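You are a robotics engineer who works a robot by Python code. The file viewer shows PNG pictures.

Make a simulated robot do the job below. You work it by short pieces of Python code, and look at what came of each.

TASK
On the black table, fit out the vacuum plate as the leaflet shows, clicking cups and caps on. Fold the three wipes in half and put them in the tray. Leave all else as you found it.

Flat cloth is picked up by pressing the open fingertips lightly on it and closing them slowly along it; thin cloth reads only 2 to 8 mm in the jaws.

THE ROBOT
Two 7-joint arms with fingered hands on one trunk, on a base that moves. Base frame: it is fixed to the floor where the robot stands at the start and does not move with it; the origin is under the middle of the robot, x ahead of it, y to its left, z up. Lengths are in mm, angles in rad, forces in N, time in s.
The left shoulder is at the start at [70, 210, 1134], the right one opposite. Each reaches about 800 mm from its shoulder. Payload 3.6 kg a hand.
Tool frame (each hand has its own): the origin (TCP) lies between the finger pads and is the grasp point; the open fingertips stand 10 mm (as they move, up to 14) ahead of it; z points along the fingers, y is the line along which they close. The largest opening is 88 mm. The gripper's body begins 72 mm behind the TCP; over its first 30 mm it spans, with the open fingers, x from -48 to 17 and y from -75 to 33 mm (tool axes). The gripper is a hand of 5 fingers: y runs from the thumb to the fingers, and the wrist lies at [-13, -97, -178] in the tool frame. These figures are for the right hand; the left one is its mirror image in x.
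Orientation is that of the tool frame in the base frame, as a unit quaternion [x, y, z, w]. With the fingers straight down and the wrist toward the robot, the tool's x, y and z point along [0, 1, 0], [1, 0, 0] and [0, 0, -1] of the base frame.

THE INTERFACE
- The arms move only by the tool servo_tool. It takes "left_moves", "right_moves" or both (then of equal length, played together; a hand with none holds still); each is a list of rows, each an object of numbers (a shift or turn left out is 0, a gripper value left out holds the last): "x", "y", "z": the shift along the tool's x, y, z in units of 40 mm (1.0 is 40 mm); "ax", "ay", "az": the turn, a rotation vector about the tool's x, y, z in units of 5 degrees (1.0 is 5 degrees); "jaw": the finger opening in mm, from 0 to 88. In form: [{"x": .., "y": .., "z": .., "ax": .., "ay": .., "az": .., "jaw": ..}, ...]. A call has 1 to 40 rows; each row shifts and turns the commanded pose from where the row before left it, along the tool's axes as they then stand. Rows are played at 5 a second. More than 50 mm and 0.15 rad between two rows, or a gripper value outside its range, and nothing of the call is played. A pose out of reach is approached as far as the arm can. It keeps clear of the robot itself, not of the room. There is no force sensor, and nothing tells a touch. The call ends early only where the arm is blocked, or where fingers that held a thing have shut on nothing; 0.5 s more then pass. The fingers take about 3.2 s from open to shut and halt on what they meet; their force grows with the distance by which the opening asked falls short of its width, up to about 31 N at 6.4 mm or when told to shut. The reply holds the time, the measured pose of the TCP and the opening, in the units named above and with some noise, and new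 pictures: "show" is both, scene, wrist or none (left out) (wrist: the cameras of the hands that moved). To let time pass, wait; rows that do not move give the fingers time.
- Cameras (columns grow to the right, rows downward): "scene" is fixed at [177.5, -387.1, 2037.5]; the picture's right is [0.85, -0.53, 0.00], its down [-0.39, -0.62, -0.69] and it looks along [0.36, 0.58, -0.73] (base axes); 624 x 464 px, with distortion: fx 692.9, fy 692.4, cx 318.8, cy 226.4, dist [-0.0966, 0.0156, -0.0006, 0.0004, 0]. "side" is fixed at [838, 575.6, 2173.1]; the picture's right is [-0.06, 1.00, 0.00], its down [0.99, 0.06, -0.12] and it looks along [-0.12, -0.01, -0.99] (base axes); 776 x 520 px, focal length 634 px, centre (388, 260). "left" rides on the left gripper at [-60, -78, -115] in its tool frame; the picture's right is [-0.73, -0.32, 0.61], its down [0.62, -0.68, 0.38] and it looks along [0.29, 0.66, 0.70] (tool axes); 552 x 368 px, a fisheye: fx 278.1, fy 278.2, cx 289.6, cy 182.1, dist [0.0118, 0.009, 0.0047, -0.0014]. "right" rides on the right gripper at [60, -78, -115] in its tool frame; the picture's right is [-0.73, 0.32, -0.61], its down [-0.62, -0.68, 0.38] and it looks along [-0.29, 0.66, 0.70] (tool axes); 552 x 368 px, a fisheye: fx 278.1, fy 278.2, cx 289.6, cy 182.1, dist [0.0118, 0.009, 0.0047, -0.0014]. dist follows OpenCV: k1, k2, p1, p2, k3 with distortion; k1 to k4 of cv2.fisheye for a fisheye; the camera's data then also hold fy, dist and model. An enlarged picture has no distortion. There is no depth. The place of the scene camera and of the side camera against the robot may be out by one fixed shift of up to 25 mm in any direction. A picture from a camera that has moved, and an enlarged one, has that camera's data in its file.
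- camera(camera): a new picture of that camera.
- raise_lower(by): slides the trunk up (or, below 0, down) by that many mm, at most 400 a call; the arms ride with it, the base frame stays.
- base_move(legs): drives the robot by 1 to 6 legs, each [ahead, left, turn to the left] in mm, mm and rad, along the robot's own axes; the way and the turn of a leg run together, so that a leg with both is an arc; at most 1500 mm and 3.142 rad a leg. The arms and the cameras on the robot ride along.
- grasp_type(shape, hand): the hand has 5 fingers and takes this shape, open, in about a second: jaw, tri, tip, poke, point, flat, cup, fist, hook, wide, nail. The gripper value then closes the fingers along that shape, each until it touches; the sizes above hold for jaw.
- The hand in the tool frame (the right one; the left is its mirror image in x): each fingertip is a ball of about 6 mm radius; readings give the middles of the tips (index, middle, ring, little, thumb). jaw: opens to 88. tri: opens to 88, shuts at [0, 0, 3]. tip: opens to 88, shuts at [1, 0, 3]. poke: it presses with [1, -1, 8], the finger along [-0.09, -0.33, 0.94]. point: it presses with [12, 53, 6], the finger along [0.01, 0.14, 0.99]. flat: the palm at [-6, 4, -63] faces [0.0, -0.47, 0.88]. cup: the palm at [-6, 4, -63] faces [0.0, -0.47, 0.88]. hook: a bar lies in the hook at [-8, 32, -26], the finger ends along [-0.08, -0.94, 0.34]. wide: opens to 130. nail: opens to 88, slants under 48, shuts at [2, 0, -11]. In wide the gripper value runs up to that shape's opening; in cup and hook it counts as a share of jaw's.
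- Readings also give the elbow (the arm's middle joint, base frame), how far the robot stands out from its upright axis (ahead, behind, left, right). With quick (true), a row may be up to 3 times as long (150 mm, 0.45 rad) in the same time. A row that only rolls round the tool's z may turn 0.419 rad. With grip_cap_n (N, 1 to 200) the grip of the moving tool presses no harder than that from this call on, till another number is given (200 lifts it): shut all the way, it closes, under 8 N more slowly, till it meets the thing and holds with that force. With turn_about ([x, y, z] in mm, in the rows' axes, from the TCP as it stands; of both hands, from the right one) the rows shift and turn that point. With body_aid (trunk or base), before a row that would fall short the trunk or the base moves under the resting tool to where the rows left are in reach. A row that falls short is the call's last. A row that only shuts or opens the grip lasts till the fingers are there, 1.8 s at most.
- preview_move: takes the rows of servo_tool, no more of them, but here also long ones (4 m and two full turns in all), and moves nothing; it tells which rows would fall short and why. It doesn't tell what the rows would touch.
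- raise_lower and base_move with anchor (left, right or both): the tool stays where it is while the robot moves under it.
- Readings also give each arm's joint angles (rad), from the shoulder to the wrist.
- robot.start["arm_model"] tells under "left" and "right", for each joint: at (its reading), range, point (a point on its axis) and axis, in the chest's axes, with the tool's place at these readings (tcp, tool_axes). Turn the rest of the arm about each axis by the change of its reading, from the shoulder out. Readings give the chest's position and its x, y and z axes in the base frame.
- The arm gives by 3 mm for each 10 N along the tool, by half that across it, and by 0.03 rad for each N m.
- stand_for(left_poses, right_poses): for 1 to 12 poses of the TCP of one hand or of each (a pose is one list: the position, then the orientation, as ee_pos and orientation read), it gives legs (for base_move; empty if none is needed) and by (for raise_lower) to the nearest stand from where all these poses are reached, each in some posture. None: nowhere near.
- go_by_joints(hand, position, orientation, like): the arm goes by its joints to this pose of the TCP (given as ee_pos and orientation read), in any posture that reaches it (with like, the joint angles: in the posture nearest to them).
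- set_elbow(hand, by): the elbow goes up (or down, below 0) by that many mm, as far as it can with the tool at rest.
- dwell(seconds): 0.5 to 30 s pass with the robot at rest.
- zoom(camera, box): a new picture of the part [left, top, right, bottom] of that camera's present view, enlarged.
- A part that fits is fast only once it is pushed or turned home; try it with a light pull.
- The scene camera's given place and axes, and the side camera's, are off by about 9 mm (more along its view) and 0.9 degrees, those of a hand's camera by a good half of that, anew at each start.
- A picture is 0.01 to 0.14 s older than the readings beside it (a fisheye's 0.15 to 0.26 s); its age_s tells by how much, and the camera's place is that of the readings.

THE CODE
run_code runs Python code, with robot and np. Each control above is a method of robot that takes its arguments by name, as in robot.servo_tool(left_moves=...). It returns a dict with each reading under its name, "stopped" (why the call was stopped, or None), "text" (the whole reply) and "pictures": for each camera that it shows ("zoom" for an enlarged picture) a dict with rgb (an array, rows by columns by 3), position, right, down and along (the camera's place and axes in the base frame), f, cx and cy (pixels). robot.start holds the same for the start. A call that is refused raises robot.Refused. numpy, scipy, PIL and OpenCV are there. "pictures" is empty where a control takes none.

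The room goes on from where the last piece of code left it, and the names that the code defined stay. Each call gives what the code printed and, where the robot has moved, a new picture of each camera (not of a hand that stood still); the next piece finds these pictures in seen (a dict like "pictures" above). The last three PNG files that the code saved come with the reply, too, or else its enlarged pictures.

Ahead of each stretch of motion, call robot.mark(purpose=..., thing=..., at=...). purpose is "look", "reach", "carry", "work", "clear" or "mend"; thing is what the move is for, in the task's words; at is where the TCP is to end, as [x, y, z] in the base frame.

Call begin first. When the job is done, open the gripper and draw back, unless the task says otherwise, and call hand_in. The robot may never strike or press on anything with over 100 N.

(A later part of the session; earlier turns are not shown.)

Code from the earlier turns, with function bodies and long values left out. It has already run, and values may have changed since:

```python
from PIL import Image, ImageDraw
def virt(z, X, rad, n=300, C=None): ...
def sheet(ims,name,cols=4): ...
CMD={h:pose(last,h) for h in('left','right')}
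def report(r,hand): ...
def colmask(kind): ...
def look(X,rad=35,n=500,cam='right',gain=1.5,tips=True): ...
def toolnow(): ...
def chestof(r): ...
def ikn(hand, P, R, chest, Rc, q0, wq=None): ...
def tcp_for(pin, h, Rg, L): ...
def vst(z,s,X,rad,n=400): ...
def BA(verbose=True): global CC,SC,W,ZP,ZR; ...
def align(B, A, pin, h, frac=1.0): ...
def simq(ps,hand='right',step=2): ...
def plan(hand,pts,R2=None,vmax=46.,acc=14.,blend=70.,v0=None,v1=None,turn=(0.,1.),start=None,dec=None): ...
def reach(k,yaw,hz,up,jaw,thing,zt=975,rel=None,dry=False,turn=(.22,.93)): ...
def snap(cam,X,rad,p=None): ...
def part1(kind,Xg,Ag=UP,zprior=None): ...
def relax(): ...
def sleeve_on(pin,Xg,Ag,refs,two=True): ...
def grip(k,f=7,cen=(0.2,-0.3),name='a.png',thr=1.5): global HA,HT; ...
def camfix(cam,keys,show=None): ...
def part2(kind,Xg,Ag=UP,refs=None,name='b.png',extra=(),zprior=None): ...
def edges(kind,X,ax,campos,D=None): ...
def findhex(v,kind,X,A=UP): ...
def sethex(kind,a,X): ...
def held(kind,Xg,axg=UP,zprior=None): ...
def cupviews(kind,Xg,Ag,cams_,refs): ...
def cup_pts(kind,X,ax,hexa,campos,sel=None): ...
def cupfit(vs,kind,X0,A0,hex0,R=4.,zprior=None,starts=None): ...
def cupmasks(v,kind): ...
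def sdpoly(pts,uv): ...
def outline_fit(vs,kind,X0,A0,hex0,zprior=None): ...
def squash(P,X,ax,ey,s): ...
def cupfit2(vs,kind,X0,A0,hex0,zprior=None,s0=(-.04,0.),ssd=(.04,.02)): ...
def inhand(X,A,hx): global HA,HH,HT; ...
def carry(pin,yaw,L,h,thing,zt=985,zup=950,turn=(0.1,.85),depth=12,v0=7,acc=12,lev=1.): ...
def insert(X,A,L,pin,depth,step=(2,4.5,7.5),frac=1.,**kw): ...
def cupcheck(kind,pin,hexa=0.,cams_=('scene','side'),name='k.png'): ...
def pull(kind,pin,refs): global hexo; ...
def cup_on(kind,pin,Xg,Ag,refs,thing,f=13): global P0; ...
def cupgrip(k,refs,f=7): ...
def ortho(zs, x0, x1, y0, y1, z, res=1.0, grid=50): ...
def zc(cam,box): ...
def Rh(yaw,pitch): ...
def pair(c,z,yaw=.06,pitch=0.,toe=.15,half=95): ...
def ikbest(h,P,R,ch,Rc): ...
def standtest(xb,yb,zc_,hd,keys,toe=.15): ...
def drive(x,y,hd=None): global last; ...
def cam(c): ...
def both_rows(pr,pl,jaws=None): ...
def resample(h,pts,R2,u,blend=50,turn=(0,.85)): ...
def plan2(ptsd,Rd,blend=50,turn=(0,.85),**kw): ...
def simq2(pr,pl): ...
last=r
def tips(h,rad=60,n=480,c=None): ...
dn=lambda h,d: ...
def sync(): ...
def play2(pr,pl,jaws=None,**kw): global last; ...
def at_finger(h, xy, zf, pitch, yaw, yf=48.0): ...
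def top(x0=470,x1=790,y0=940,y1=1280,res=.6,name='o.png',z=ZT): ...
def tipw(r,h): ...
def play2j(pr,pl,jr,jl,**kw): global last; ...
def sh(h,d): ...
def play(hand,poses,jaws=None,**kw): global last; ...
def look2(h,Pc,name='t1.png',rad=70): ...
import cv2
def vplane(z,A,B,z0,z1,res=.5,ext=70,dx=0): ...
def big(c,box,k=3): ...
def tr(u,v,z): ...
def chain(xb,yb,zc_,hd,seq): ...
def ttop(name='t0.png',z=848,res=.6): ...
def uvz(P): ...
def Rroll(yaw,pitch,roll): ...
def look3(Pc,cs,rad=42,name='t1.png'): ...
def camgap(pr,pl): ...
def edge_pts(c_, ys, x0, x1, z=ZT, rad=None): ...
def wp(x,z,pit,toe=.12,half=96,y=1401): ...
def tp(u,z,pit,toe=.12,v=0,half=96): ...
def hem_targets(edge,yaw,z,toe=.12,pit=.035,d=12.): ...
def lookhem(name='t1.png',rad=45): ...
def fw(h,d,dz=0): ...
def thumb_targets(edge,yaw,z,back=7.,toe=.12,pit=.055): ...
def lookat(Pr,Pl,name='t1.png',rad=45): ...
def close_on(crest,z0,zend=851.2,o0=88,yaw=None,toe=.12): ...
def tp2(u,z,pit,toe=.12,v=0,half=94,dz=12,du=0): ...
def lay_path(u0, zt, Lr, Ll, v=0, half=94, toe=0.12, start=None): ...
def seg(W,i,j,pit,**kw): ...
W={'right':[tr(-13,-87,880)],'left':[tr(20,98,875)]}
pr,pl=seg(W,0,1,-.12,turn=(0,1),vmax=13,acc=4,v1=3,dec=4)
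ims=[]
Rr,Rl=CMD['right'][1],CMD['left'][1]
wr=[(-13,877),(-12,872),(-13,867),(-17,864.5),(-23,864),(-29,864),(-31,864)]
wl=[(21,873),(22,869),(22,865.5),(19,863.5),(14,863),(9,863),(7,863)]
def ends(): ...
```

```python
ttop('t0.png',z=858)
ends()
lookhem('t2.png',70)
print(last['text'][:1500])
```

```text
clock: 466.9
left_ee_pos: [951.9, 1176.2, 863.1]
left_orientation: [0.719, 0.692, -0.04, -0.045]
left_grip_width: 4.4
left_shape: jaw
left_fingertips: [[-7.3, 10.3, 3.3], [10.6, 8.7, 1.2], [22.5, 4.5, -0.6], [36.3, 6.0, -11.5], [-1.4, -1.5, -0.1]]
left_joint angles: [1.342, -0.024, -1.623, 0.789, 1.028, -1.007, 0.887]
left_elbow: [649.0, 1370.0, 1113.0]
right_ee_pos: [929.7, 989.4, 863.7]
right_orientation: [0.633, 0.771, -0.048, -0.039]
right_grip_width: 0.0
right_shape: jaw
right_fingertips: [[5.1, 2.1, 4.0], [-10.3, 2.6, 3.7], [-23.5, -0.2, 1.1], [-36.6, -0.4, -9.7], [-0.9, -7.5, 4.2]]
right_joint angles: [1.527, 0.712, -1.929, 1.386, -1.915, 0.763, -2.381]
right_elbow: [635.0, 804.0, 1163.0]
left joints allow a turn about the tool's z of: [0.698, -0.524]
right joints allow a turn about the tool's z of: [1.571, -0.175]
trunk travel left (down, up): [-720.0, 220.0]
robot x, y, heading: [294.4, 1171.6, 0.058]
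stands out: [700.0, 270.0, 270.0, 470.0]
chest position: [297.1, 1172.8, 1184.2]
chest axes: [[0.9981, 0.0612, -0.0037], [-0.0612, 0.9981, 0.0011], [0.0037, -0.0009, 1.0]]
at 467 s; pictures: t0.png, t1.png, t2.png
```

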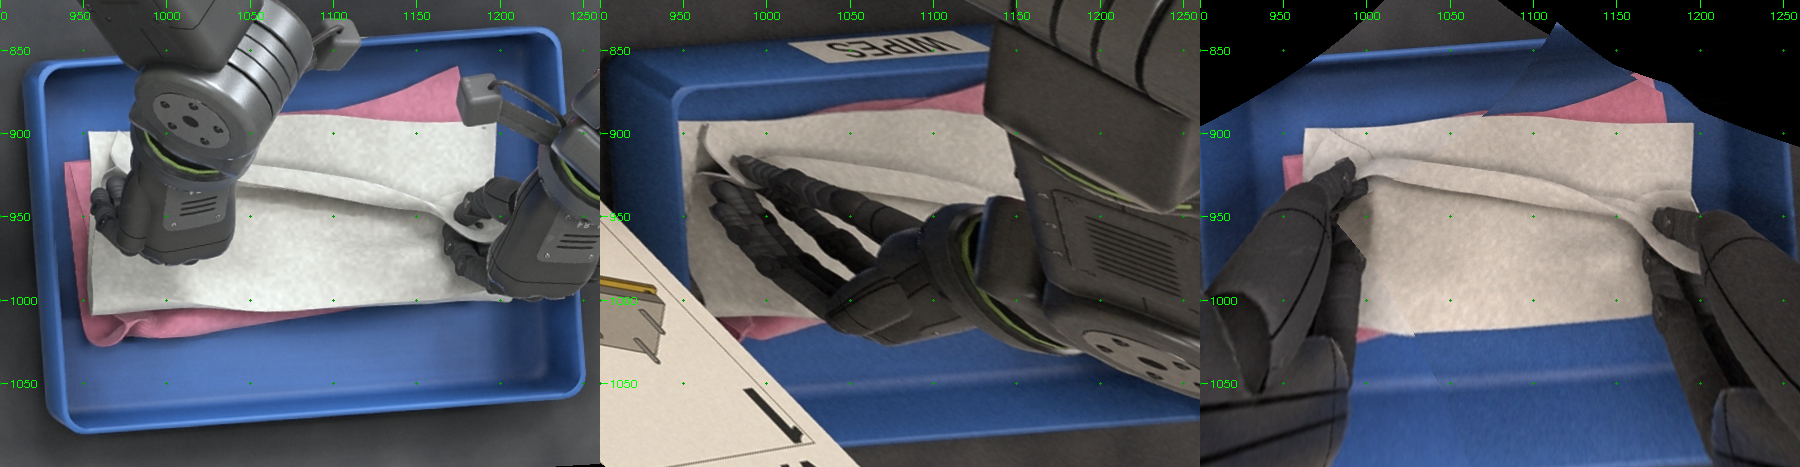

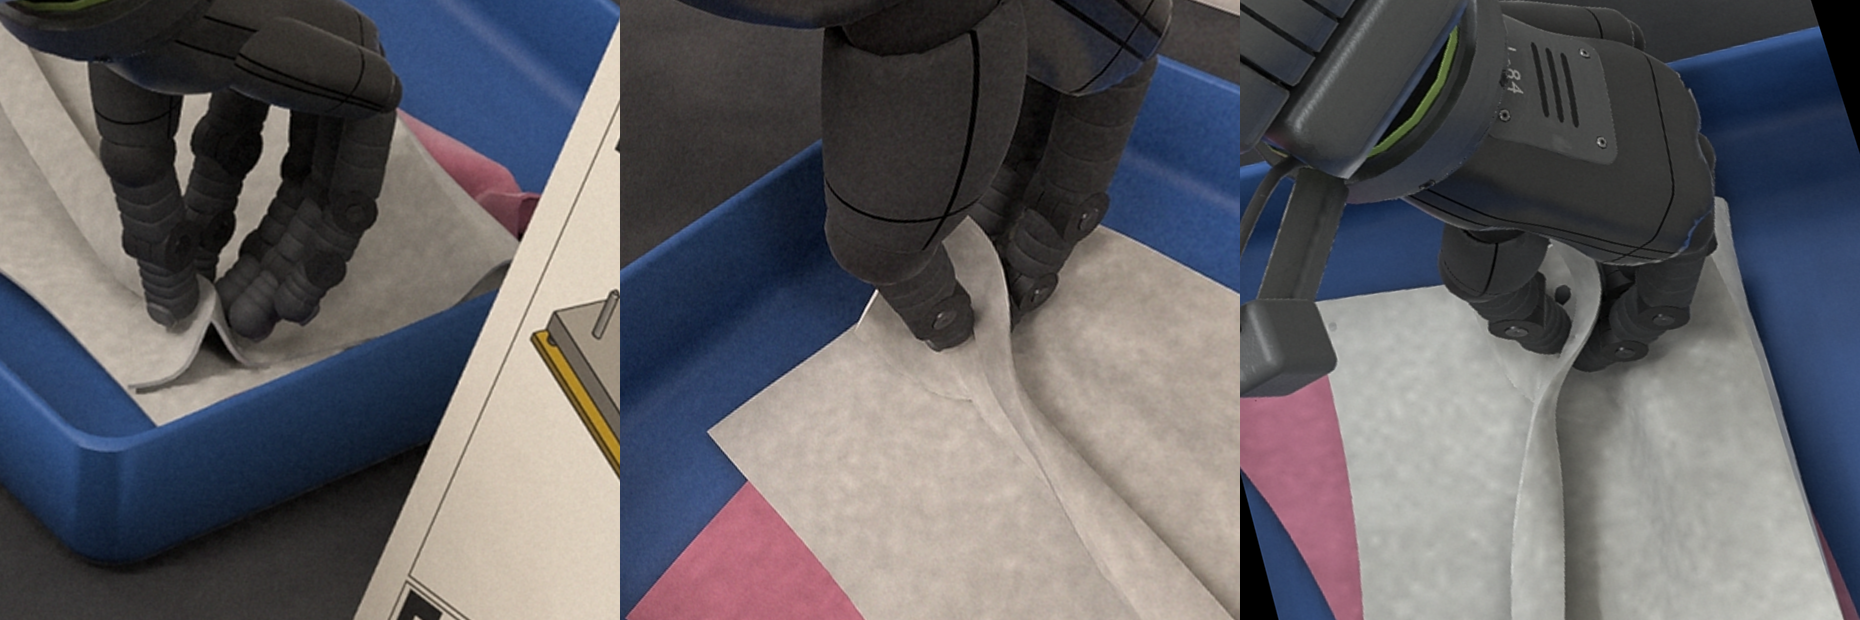

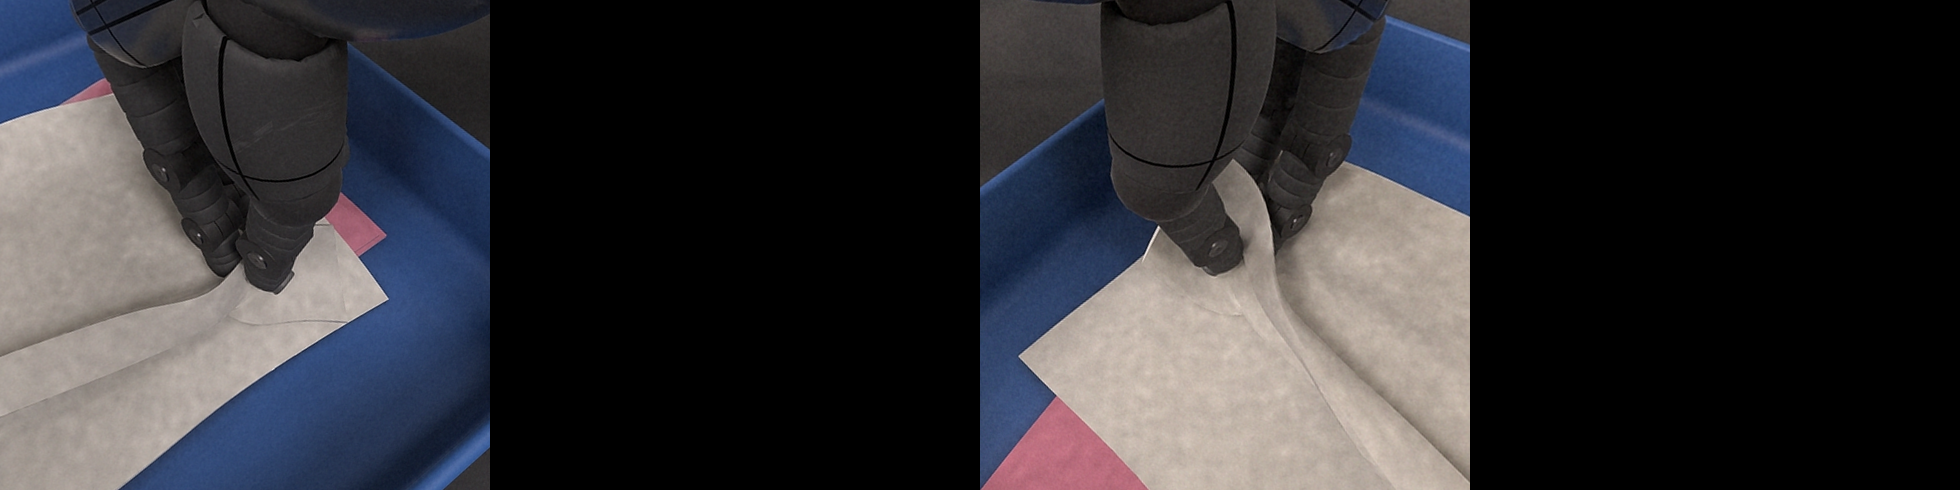

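```python
pp=tp(0,0,-.28,toe=.12)
W={'right':[tr(-32,-88,880),tr(-42,-89,896)],'left':[tr(0,97,882),tr(-30,99,899)]}
pr,pl=plan2(W,{h:pp[h][1] for h in pp},blend=20,vmax=12,acc=5)
print(len(pr)); simq2(pr,pl); print(camgap(pr,pl))
```

```text
7
every row is in reach
worst miss 0.0 least margin 0.43 least wrist bend 0.77 end [ 1.58  0.68 -1.89  1.31 -1.69  0.96 -2.56]
worst miss 0.0 least margin 0.34 least wrist bend 1.01 end [ 1.54 -0.   -1.87  0.89  1.45 -1.07  0.89]
[87, 86, 84, 81, 80, 80, 80]
at 467 s; pictures: scene, side
```

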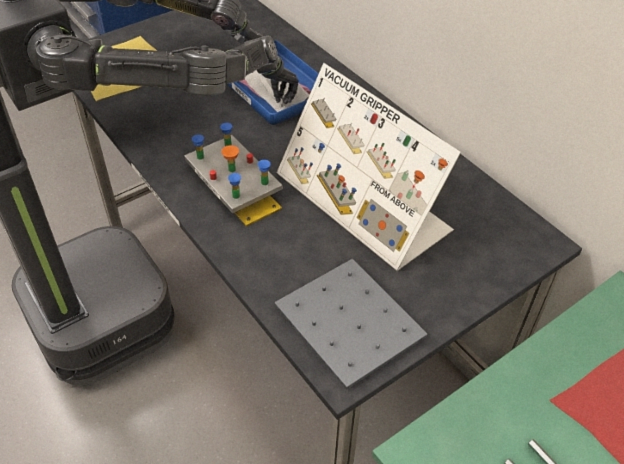

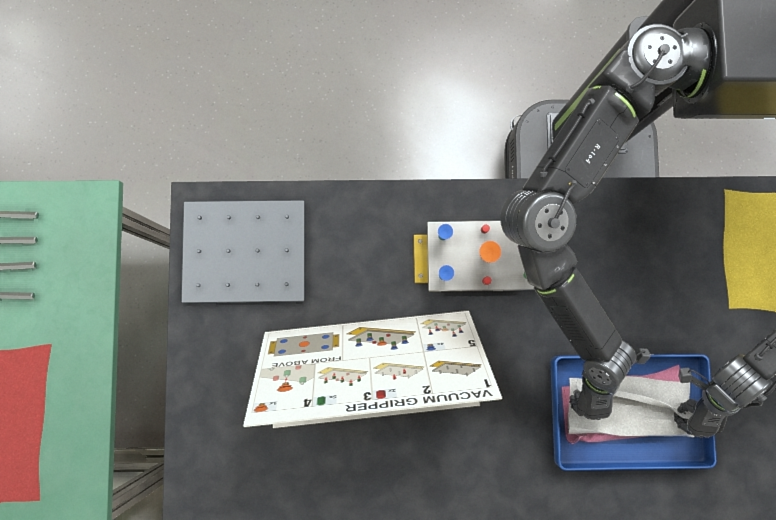

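```python
robot.mark(purpose='work',thing='white wipe',at=[float(x) for x in W['right'][-1]])
r=play2(pr,pl)
ttop('t0.png',z=858)
ends()
Image.fromarray(np.hstack([cv2.resize(cam(c)['rgb'],None,fx=1.7,fy=1.7,interpolation=cv2.INTER_CUBIC) for c in('right','left')])).save('t2.png')
```

```text
t=468.8 right at [918.8 986.5 895.5] off [-0.17  0.47 -0.5 ] turn off deg [-0.15  0.03 -0.12] grip 0.0 stopped None
t=468.8 left at [ 914.2 1175.4  899.2] off [-2.27  1.    0.2 ] turn off deg [ 0.1  -0.04  0.24] grip 4.4 stopped None
at 471 s; pictures: scene, right, left, side, t0.png, t1.png, t2.png
```

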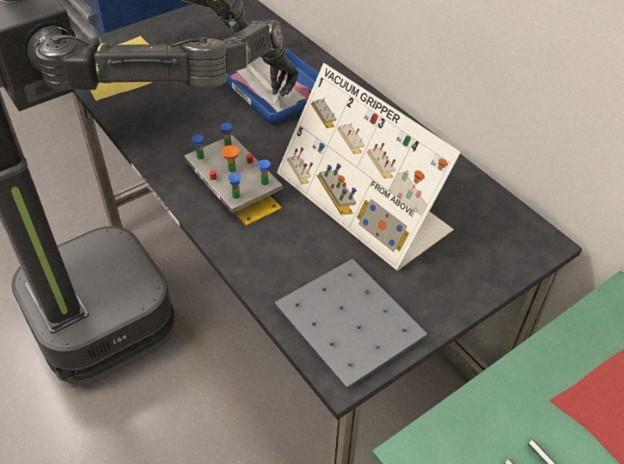

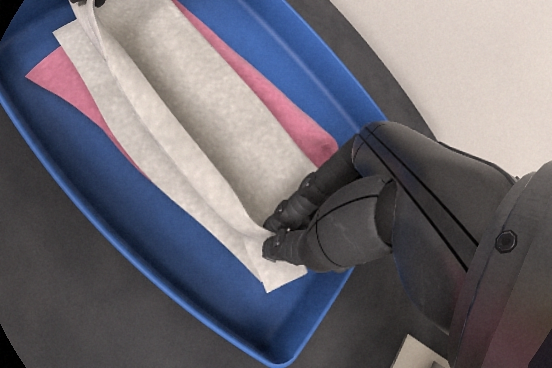

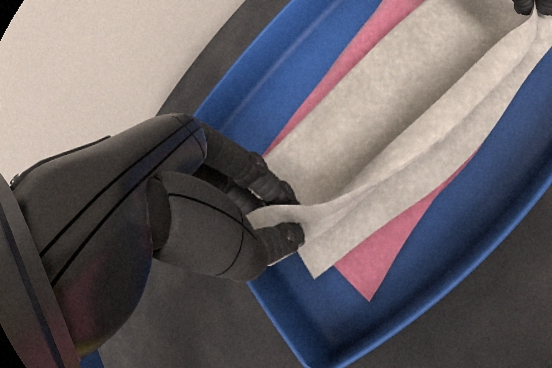

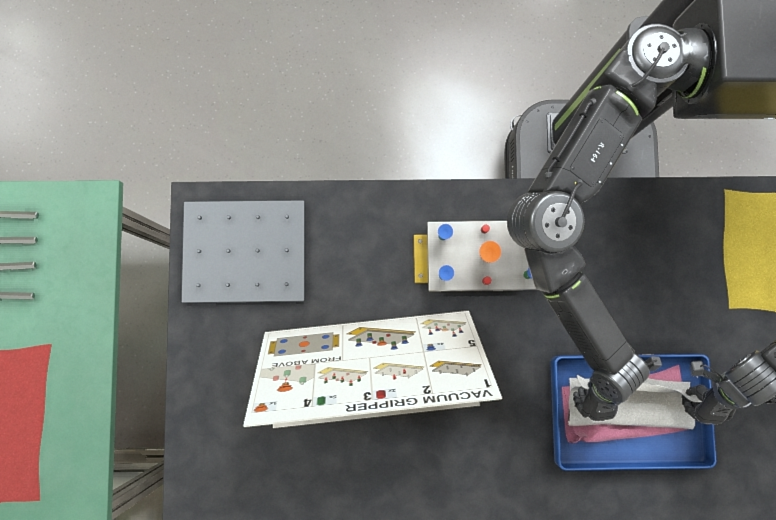

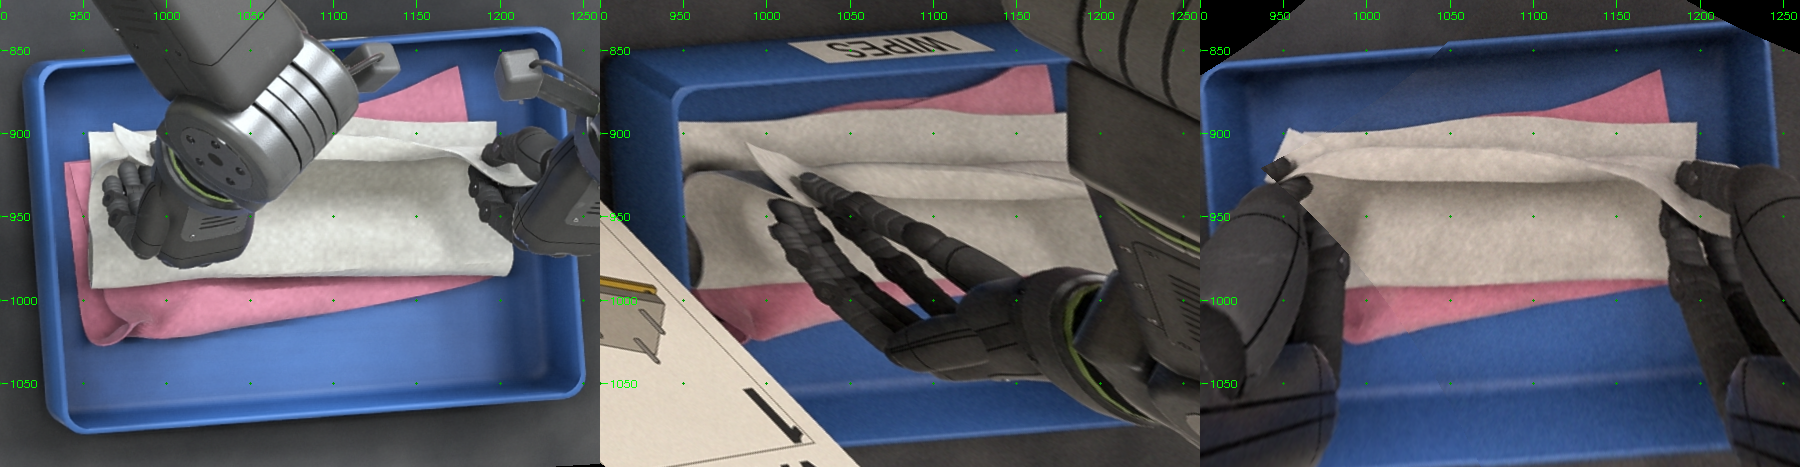

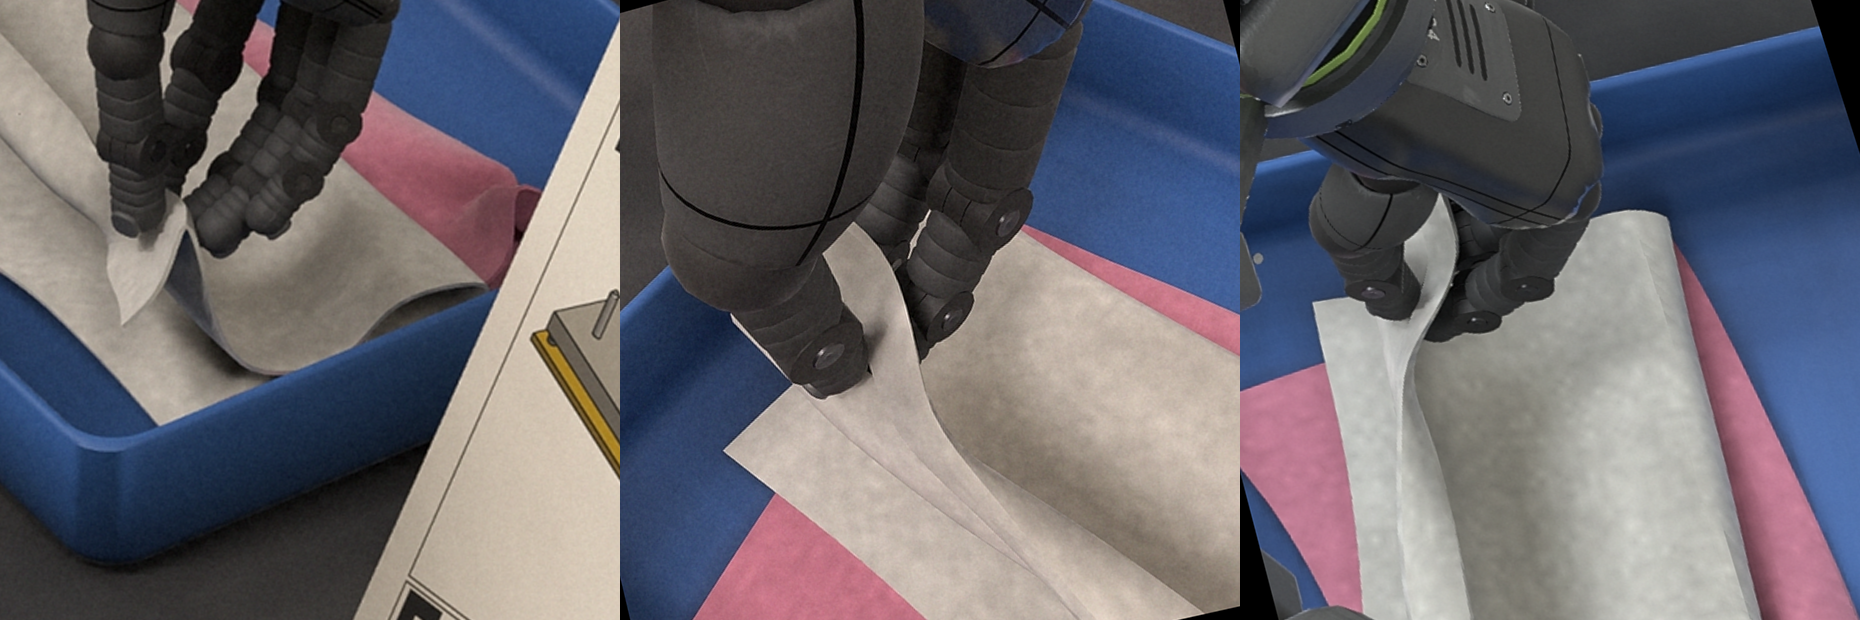

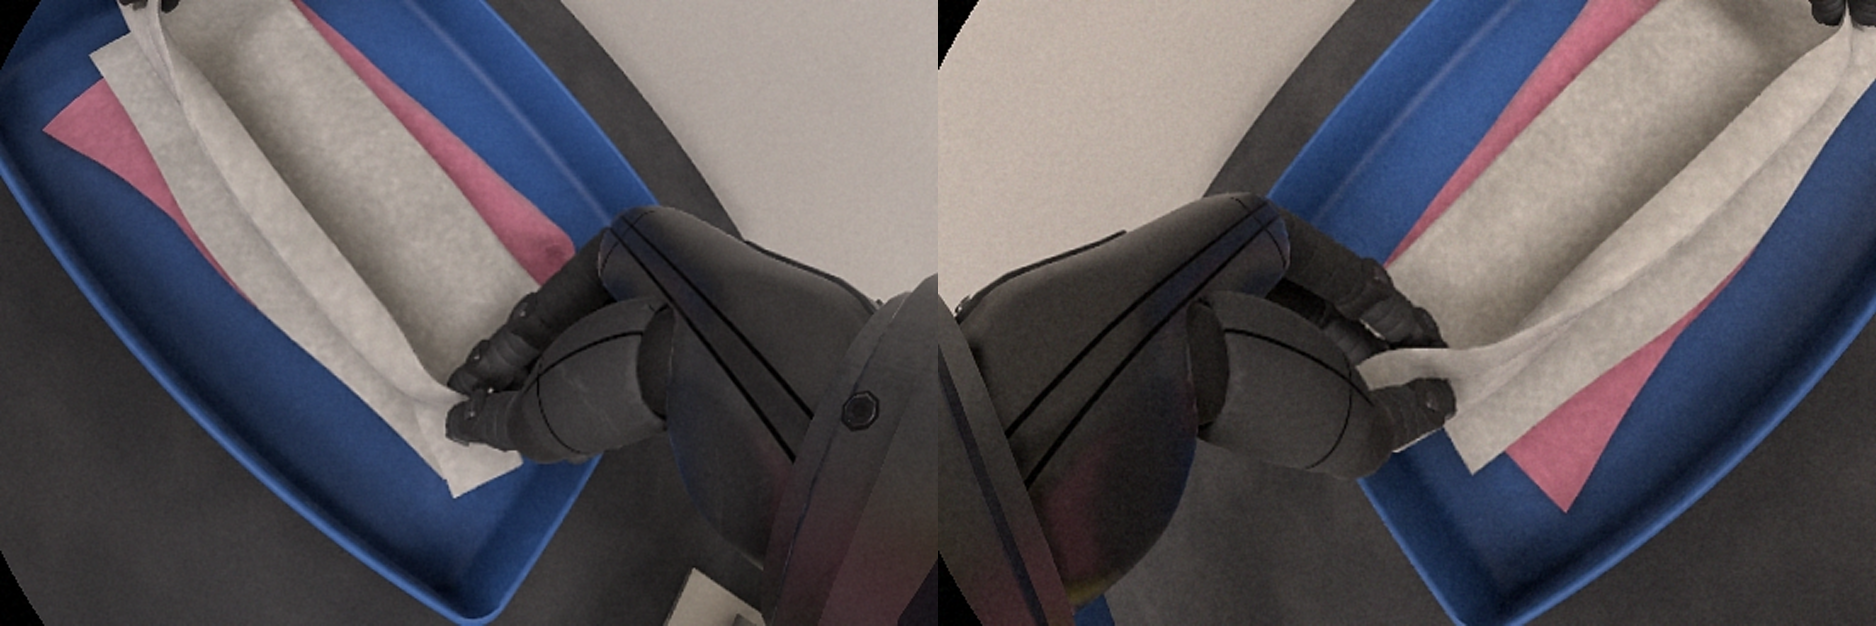

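```python
ims=[]
for Pc,cs,rad in ((tr(-50,-40,875),('scene',),75),(tr(-45,60,878),('right',),60),(tr(-50,-50,878),('left',),60)):
    for c_ in cs:
        z=snap(c_,Pc,rad*1.15); 
        if z is None: print('none',c_); continue
        im=virt(z,Pc,rad,620)['rgb'].astype(float)
        im=np.clip((im-110)*2.0,0,255).astype(np.uint8)
        ims.append(im)
sheet(ims,'t1.png',3)
```

```text
none left
at 471 s; pictures: t1.png
```

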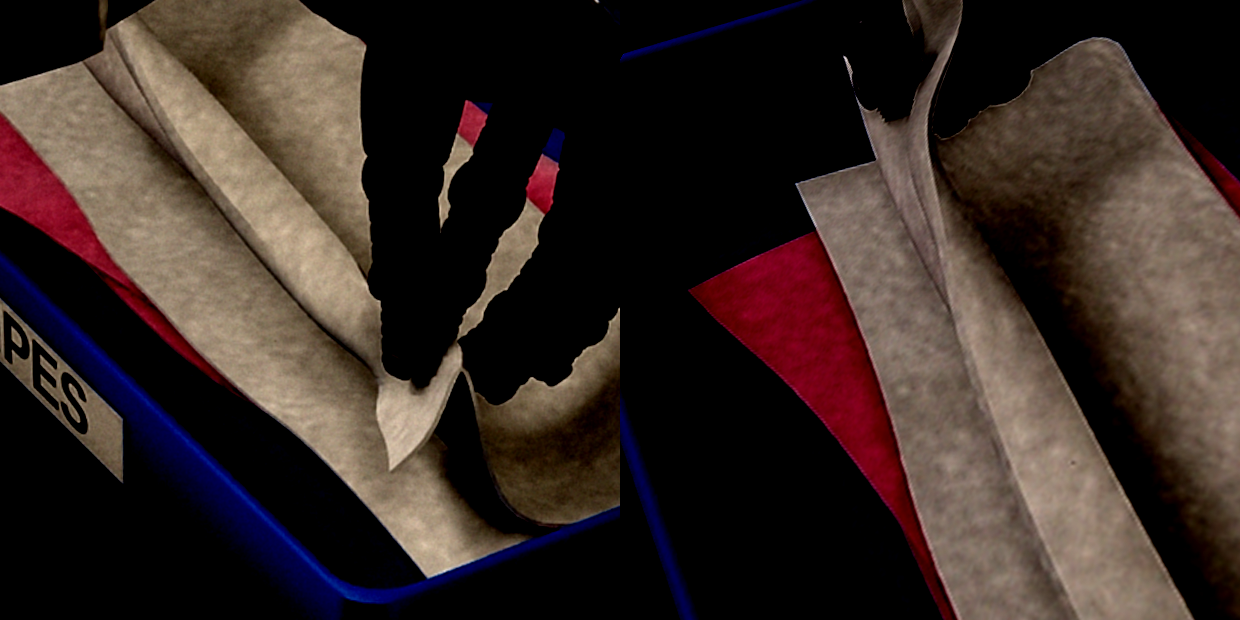

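```python
am=robot.start['arm_model']
for h in('right','left'): print(h,[np.round(j['range'],2).tolist() for j in am[h]['joints']] if 'joints' in am[h] else am[h].keys())
def hp(ur,ul,z,pit,vr=-89,vl=99,toe=.12,dz=2):
    pp=tp(0,0,pit,toe=toe); return {'right':(tr(ur,vr,z),pp['right'][1]),'left':(tr(ul,vl,z+dz),pp['left'][1])}
for zc_ in(1184,1260,1330):
    print('chest',zc_)
    chain(294.5,1171.6,zc_,.058,[('-.45',hp(-42,-30,910,-.45)),('-.6',hp(-42,-30,910,-.6)),('-.6 low',hp(-30,-15,866,-.6))])
```

```text
right dict_keys(['at', 'range', 'point', 'axis', 'slides', 'tcp', 'tool_axes'])
left dict_keys(['at', 'range', 'point', 'axis', 'slides', 'tcp', 'tool_axes'])
chest 1184
right -.45     e0 m0.25 [ 1.65  0.53 -2.    1.09 -1.4   1.08 -2.75] elbow [ 660.  847. 1193.]
right -.6      e0 m0.07 [ 1.65  0.38 -2.14  0.82 -1.14  1.2  -2.93] elbow [ 674.  891. 1193.]
right -.6 low  e1 m0.00 [ 1.4   0.32 -1.67  0.59 -1.54  1.3  -3.  ] elbow [ 674.  913. 1130.]
left -.45     e0 m0.20 [ 1.58 -0.2  -2.15  0.49  2.   -1.15  0.55] elbow [ 651. 1317. 1172.]
left -.6      e16 m0.10 [ 1.51 -0.31 -2.22  0.2   2.16 -1.3   0.38] elbow [ 641. 1286. 1149.]
left -.6 low  e30 m0.12 [ 1.41 -0.28 -2.01  0.19  1.9  -1.2   0.39] elbow [ 638. 1290. 1128.]
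chest 1260
right -.45     e0 m0.22 [ 1.41  0.5  -1.82  0.96 -1.57  1.04 -2.78] elbow [ 660.  859. 1209.]
right -.6      e0 m0.02 [ 1.43  0.32 -1.96  0.64 -1.3   1.16 -2.99] elbow [ 673.  910. 1207.]
right -.6 low  e13 m0.00 [ 1.27  0.27 -1.69  0.51 -1.57  1.14 -3.  ] elbow [ 667.  927. 1168.]
left -.45     e5 m0.11 [ 1.32 -0.29 -1.68  0.2   1.47 -1.13  0.43] elbow [ 633. 1285. 1186.]
left -.6      e25 m0.12 [ 1.32 -0.28 -1.65  0.19  1.5  -1.2   0.4 ] elbow [ 634. 1288. 1188.]
left -.6 low  e43 m0.12 [ 1.18 -0.28 -0.92  0.19  0.73 -1.15  0.37] elbow [ 630. 1293. 1168.]
chest 1330
right -.45     e0 m0.11 [ 1.26  0.39 -1.79  0.73 -1.57  0.94 -2.89] elbow [ 658.  891. 1234.]
right -.6      e11 m0.00 [ 1.23  0.27 -1.7   0.51 -1.57  1.1  -3.  ] elbow [ 662.  926. 1225.]
right -.6 low  e29 m0.00 [ 1.16  0.22 -1.73  0.42 -1.57  0.97 -3.  ] elbow [ 656.  941. 1205.]
left -.45     e21 m0.11 [ 1.13 -0.29 -1.06  0.2   0.78 -1.03  0.42] elbow [ 622. 1288. 1222.]
left -.6      e40 m0.11 [ 1.12 -0.29 -0.82  0.19  0.61 -1.12  0.37] elbow [ 625. 1291. 1225.]
left -.6 low  e62 m0.11 [ 1.04 -0.29 -0.61  0.19  0.37 -1.    0.35] elbow [ 618. 1296. 1206.]
at 471 s; pictures: none, as the robot has not moved
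```

```python
pp=tp(0,0,-.38,toe=.12)
W={'right':[tr(-50,-90,921)],'left':[tr(-42,100,926)]}
pr,pl=plan2(W,{h:pp[h][1] for h in pp},blend=20,vmax=12,acc=5)
print(len(pr)); simq2(pr,pl); print(camgap(pr,pl))
robot.mark(purpose='work',thing='white wipe',at=[float(x) for x in W['right'][-1]])
r=play2(pr,pl)
def hemlook(z=885,name='t1.png',u=-50):
    ims=[]
    for Pc,c_,rad in ((tr(u,-40,z),'scene',80),(tr(u,55,z),'right',65),(tr(u,-15,z),'left',65)):
        zz=snap(c_,Pc,rad*1.1)
        if zz is None: print('none',c_); continue
        im=virt(zz,Pc,rad,620)['rgb'].astype(float)
        ims.append(np.clip((im-70)*1.55,0,255).astype(np.uint8))
    sheet(ims,name,3)
ttop('t0.png',z=858); hemlook(892)
```

```text
5
every row is in reach
worst miss 0.0 least margin 0.35 least wrist bend 0.97 end [ 1.66  0.64 -1.93  1.27 -1.54  1.07 -2.64]
worst miss 0.0 least margin 0.34 least wrist bend 1.07 end [ 1.68 -0.06 -2.08  0.86  1.81 -1.07  0.79]
[79, 79, 78, 78, 78]
t=472.4 right at [910.7 984.9 920.9] off [-0.37  0.48 -0.1 ] turn off deg [-0.35  0.14 -0.15] grip 0.0 stopped None
t=472.4 left at [ 902.2 1174.6  926.2] off [-2.23  0.13  0.2 ] turn off deg [ 0.06 -0.09  0.22] grip 4.4 stopped None
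at 474 s; pictures: scene, right, left, side, t0.png, t1.png
```

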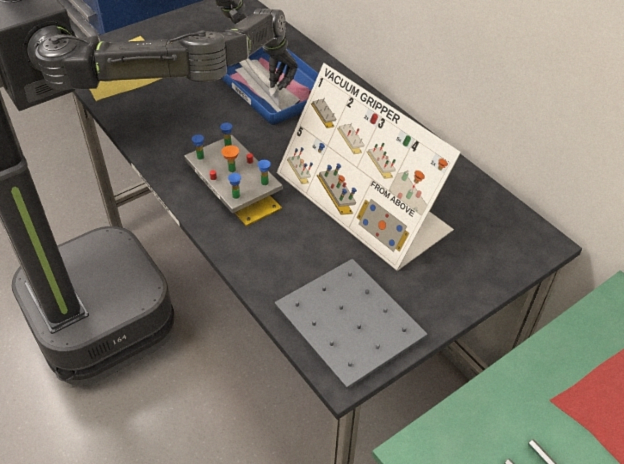

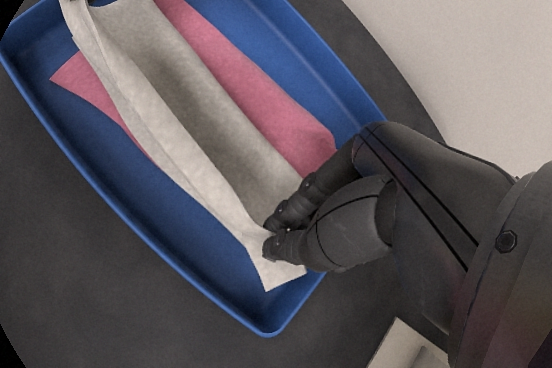

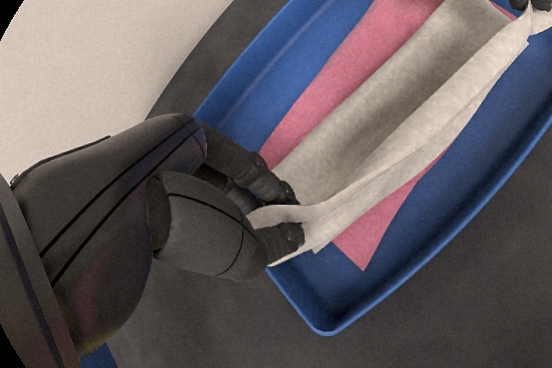

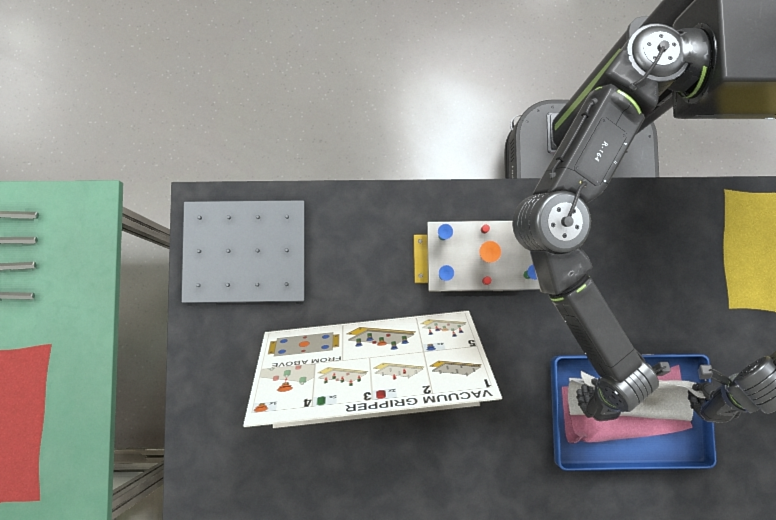

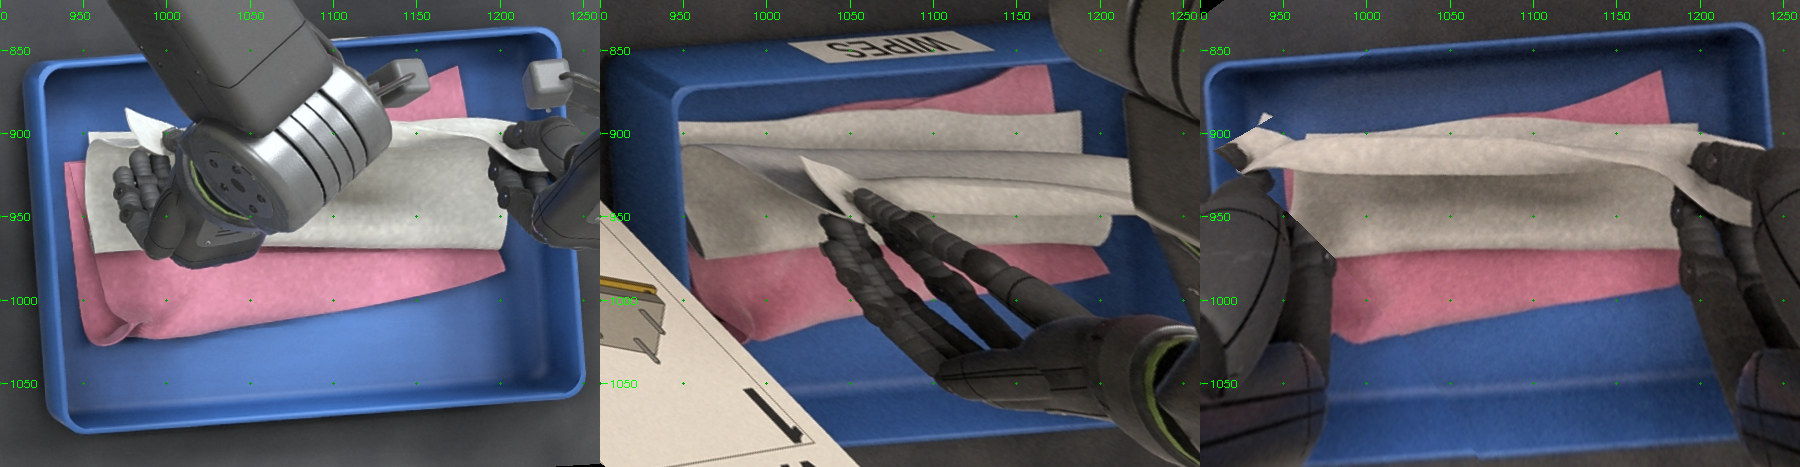

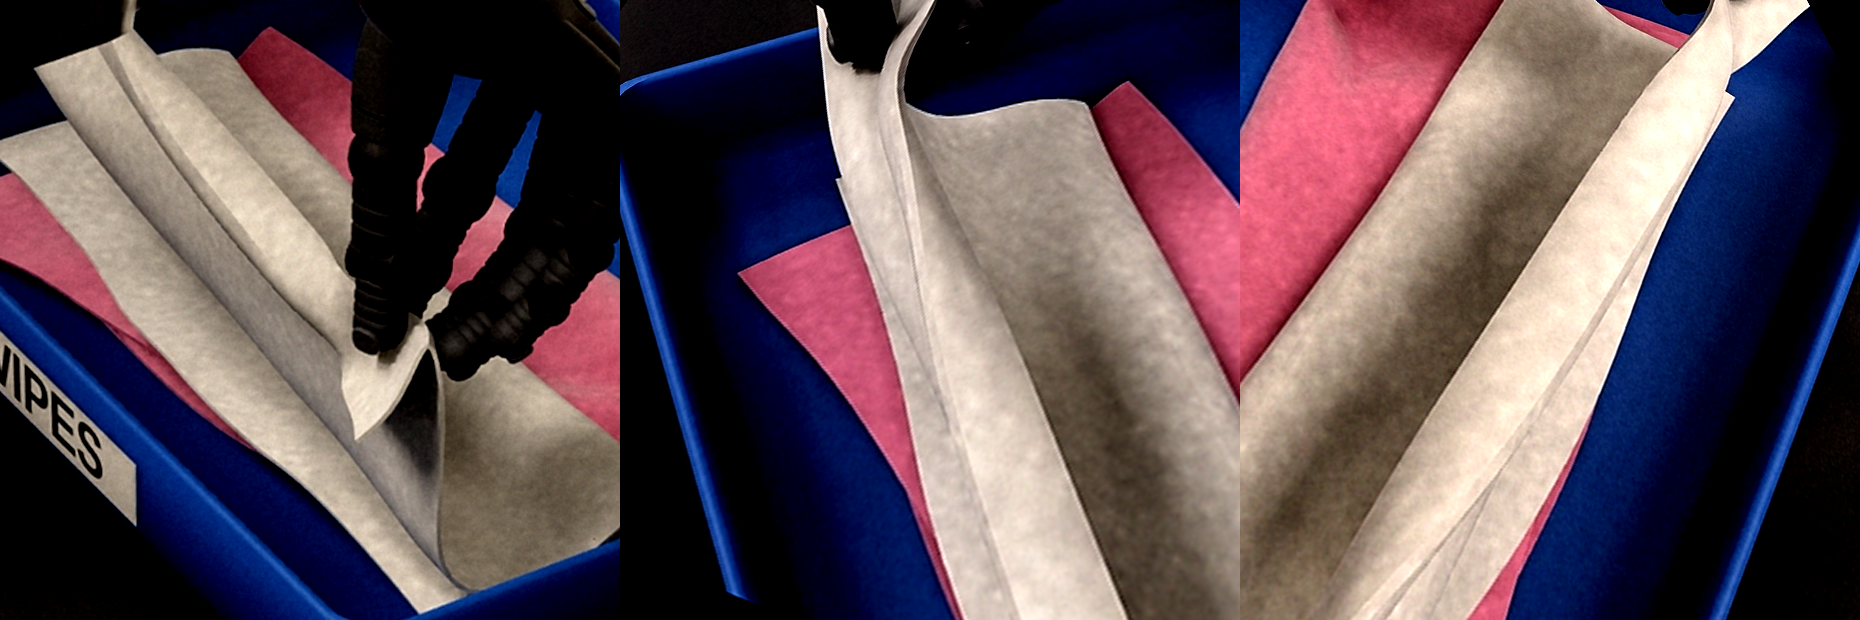

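```python
ims=[]
for Pc,rad in ((tr(-55,60,895),48),(tr(-55,-10,890),48),(tr(-55,-70,890),48)):
    zz=snap('scene',Pc,rad*1.1); im=virt(zz,Pc,rad,620)['rgb'].astype(float)
    ims.append(np.clip((im-105)*2.3,0,255).astype(np.uint8))
for c_,Pc,rad in (('right',tr(-55,55,895),42),('right',tr(-55,-30,895),36),('left',tr(-55,40,895),42)):
    zz=snap(c_,Pc,rad*1.1)
    if zz is None: print('none'); continue
    im=virt(zz,Pc,rad,620)['rgb'].astype(float)
    ims.append(np.clip((im-125)*2.8,0,255).astype(np.uint8))
sheet(ims,'t1.png',3)
```

```text
at 479 s; pictures: t1.png
```

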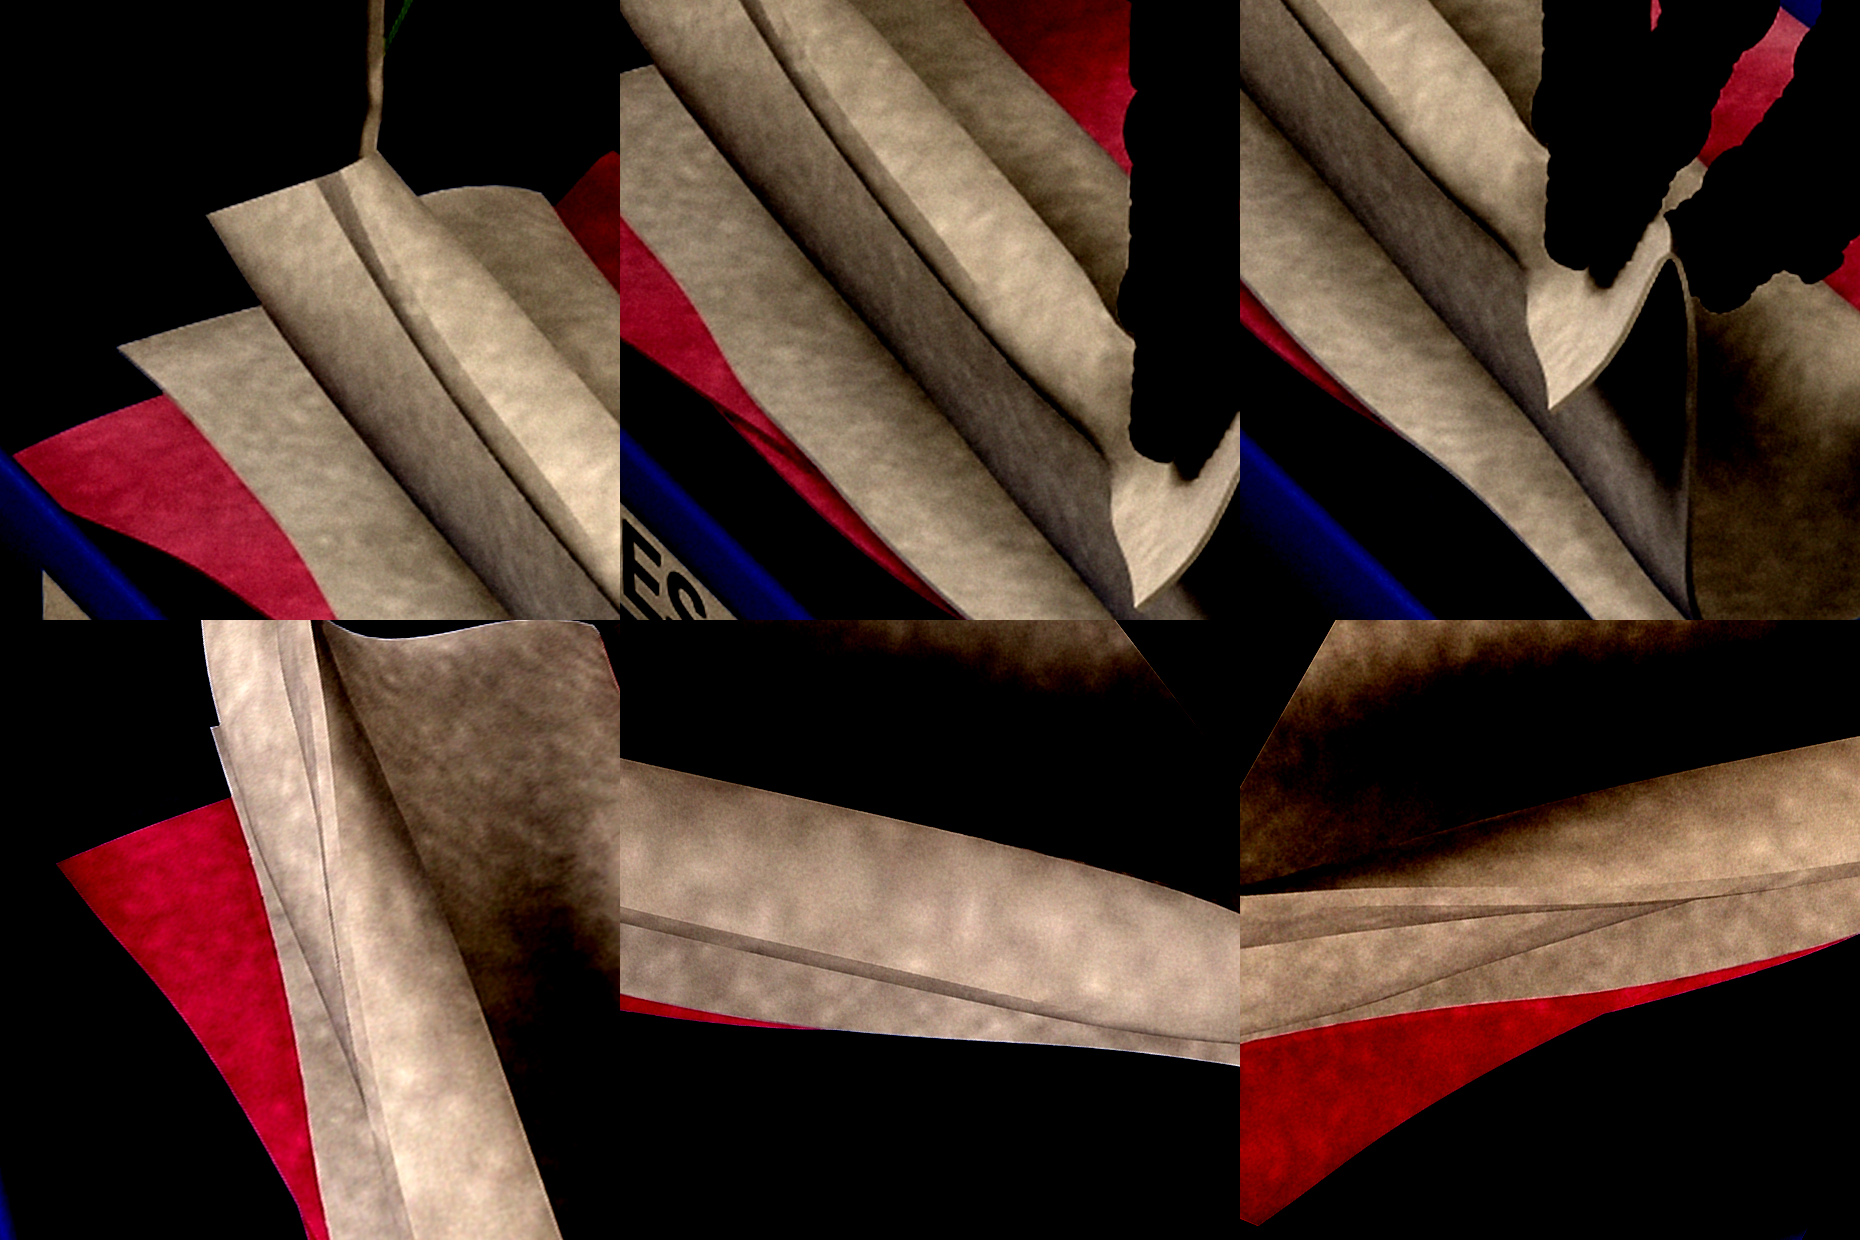

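```python
pp=tp(0,0,.12,toe=.12)
W={'right':[tr(10,-93,858+124),tr(66,-94,858+90)],'left':[tr(16,96,858+122),tr(78,95,858+80)]}
pr,pl=plan2(W,{h:pp[h][1] for h in pp},blend=35,vmax=22,acc=7)
print(len(pr)); simq2(pr,pl); print(camgap(pr,pl))
for a,b in zip(pr,pl): print((uvz(a[0])-[0,0,858]).round(),(uvz(b[0])-[0,0,858]).round())
```

```text
10
every row is in reach
worst miss 0.0 least margin 0.35 least wrist bend 0.65 end [ 1.57  0.6  -1.83  1.09 -1.85  0.65 -2.57]
worst miss 0.0 least margin 0.26 least wrist bend 0.77 end [ 1.47 -0.14 -1.74  0.52  1.12 -0.79  0.81]
[79, 80, 82, 84, 87, 90, 92, 92, 92, 93]
[-46. -90.  67.] [-38. 100.  72.]
[-37. -91.  76.] [-29.  99.  80.]
[-25. -91.  89.] [-15.  98.  93.]
[-12. -92. 102.] [ -0.  97. 105.]
[  4. -93. 112.] [ 17.  96. 111.]
[ 23. -93. 113.] [ 36.  96. 107.]
[ 40. -94. 106.] [52. 95. 97.]
[ 54. -94.  97.] [66. 95. 88.]
[ 62. -94.  92.] [74. 95. 82.]
[ 66. -94.  90.] [78. 95. 80.]
at 483 s; pictures: scene, side
```

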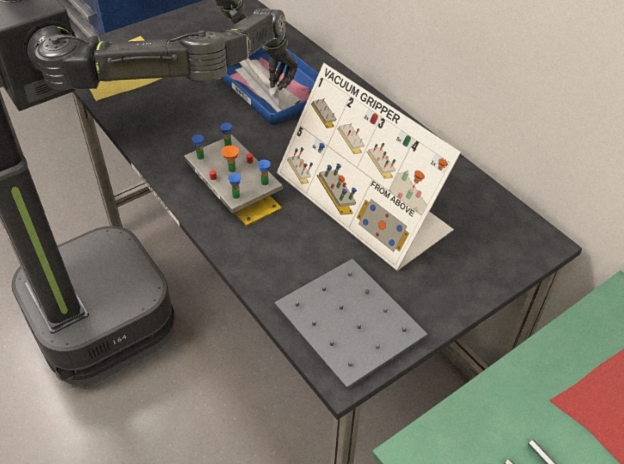

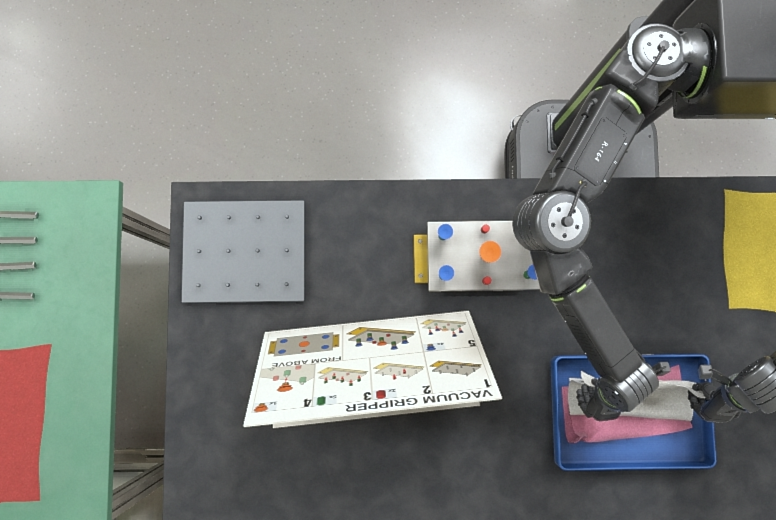

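```python
pp=tp(0,0,.12,toe=.12)
W={'right':[tr(18,-93,858+140),tr(67,-94,858+92)],'left':[tr(24,96,858+136),tr(78,95,858+82)]}
pr,pl=plan2(W,{h:pp[h][1] for h in pp},blend=30,vmax=24,acc=8)
print(len(pr)); simq2(pr,pl)
for a,b in zip(pr,pl): print((uvz(a[0])-[0,0,858]).round(),(uvz(b[0])-[0,0,858]).round())
robot.mark(purpose='mend',thing='white wipe',at=[float(x) for x in W['right'][-1]])
r=play2(pr,pl)
ttop('t0.png',z=858); hemlook(905,u=45)
```

```text
9
every row is in reach
worst miss 0.0 least margin 0.35 least wrist bend 0.63 end [ 1.59  0.59 -1.87  1.08 -1.82  0.63 -2.57]
worst miss 0.0 least margin 0.27 least wrist bend 0.77 end [ 1.48 -0.14 -1.76  0.52  1.15 -0.79  0.82]
[-45. -90.  69.] [-36. 100.  74.]
[-34. -91.  81.] [-25.  99.  85.]
[-18. -91.  99.] [ -9.  98. 102.]
[ -2. -92. 117.] [  9.  97. 119.]
[ 17. -93. 129.] [ 30.  96. 124.]
[ 38. -93. 120.] [ 49.  96. 111.]
[ 53. -94. 105.] [64. 95. 96.]
[ 63. -94.  96.] [74. 95. 86.]
[ 67. -94.  92.] [78. 95. 82.]
t=490.2 right at [1028.   990.2  949.6] off [-0.03  0.77 -0.4 ] turn off deg [-0.36  0.16 -0.17] grip 0.0 stopped None
t=490.2 left at [1021.9 1180.1  940.6] off [-2.56  1.38  0.6 ] turn off deg [ 0.13 -0.1   0.28] grip 4.4 stopped None
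none left
at 492 s; pictures: scene, right, left, side, t0.png, t1.png
```

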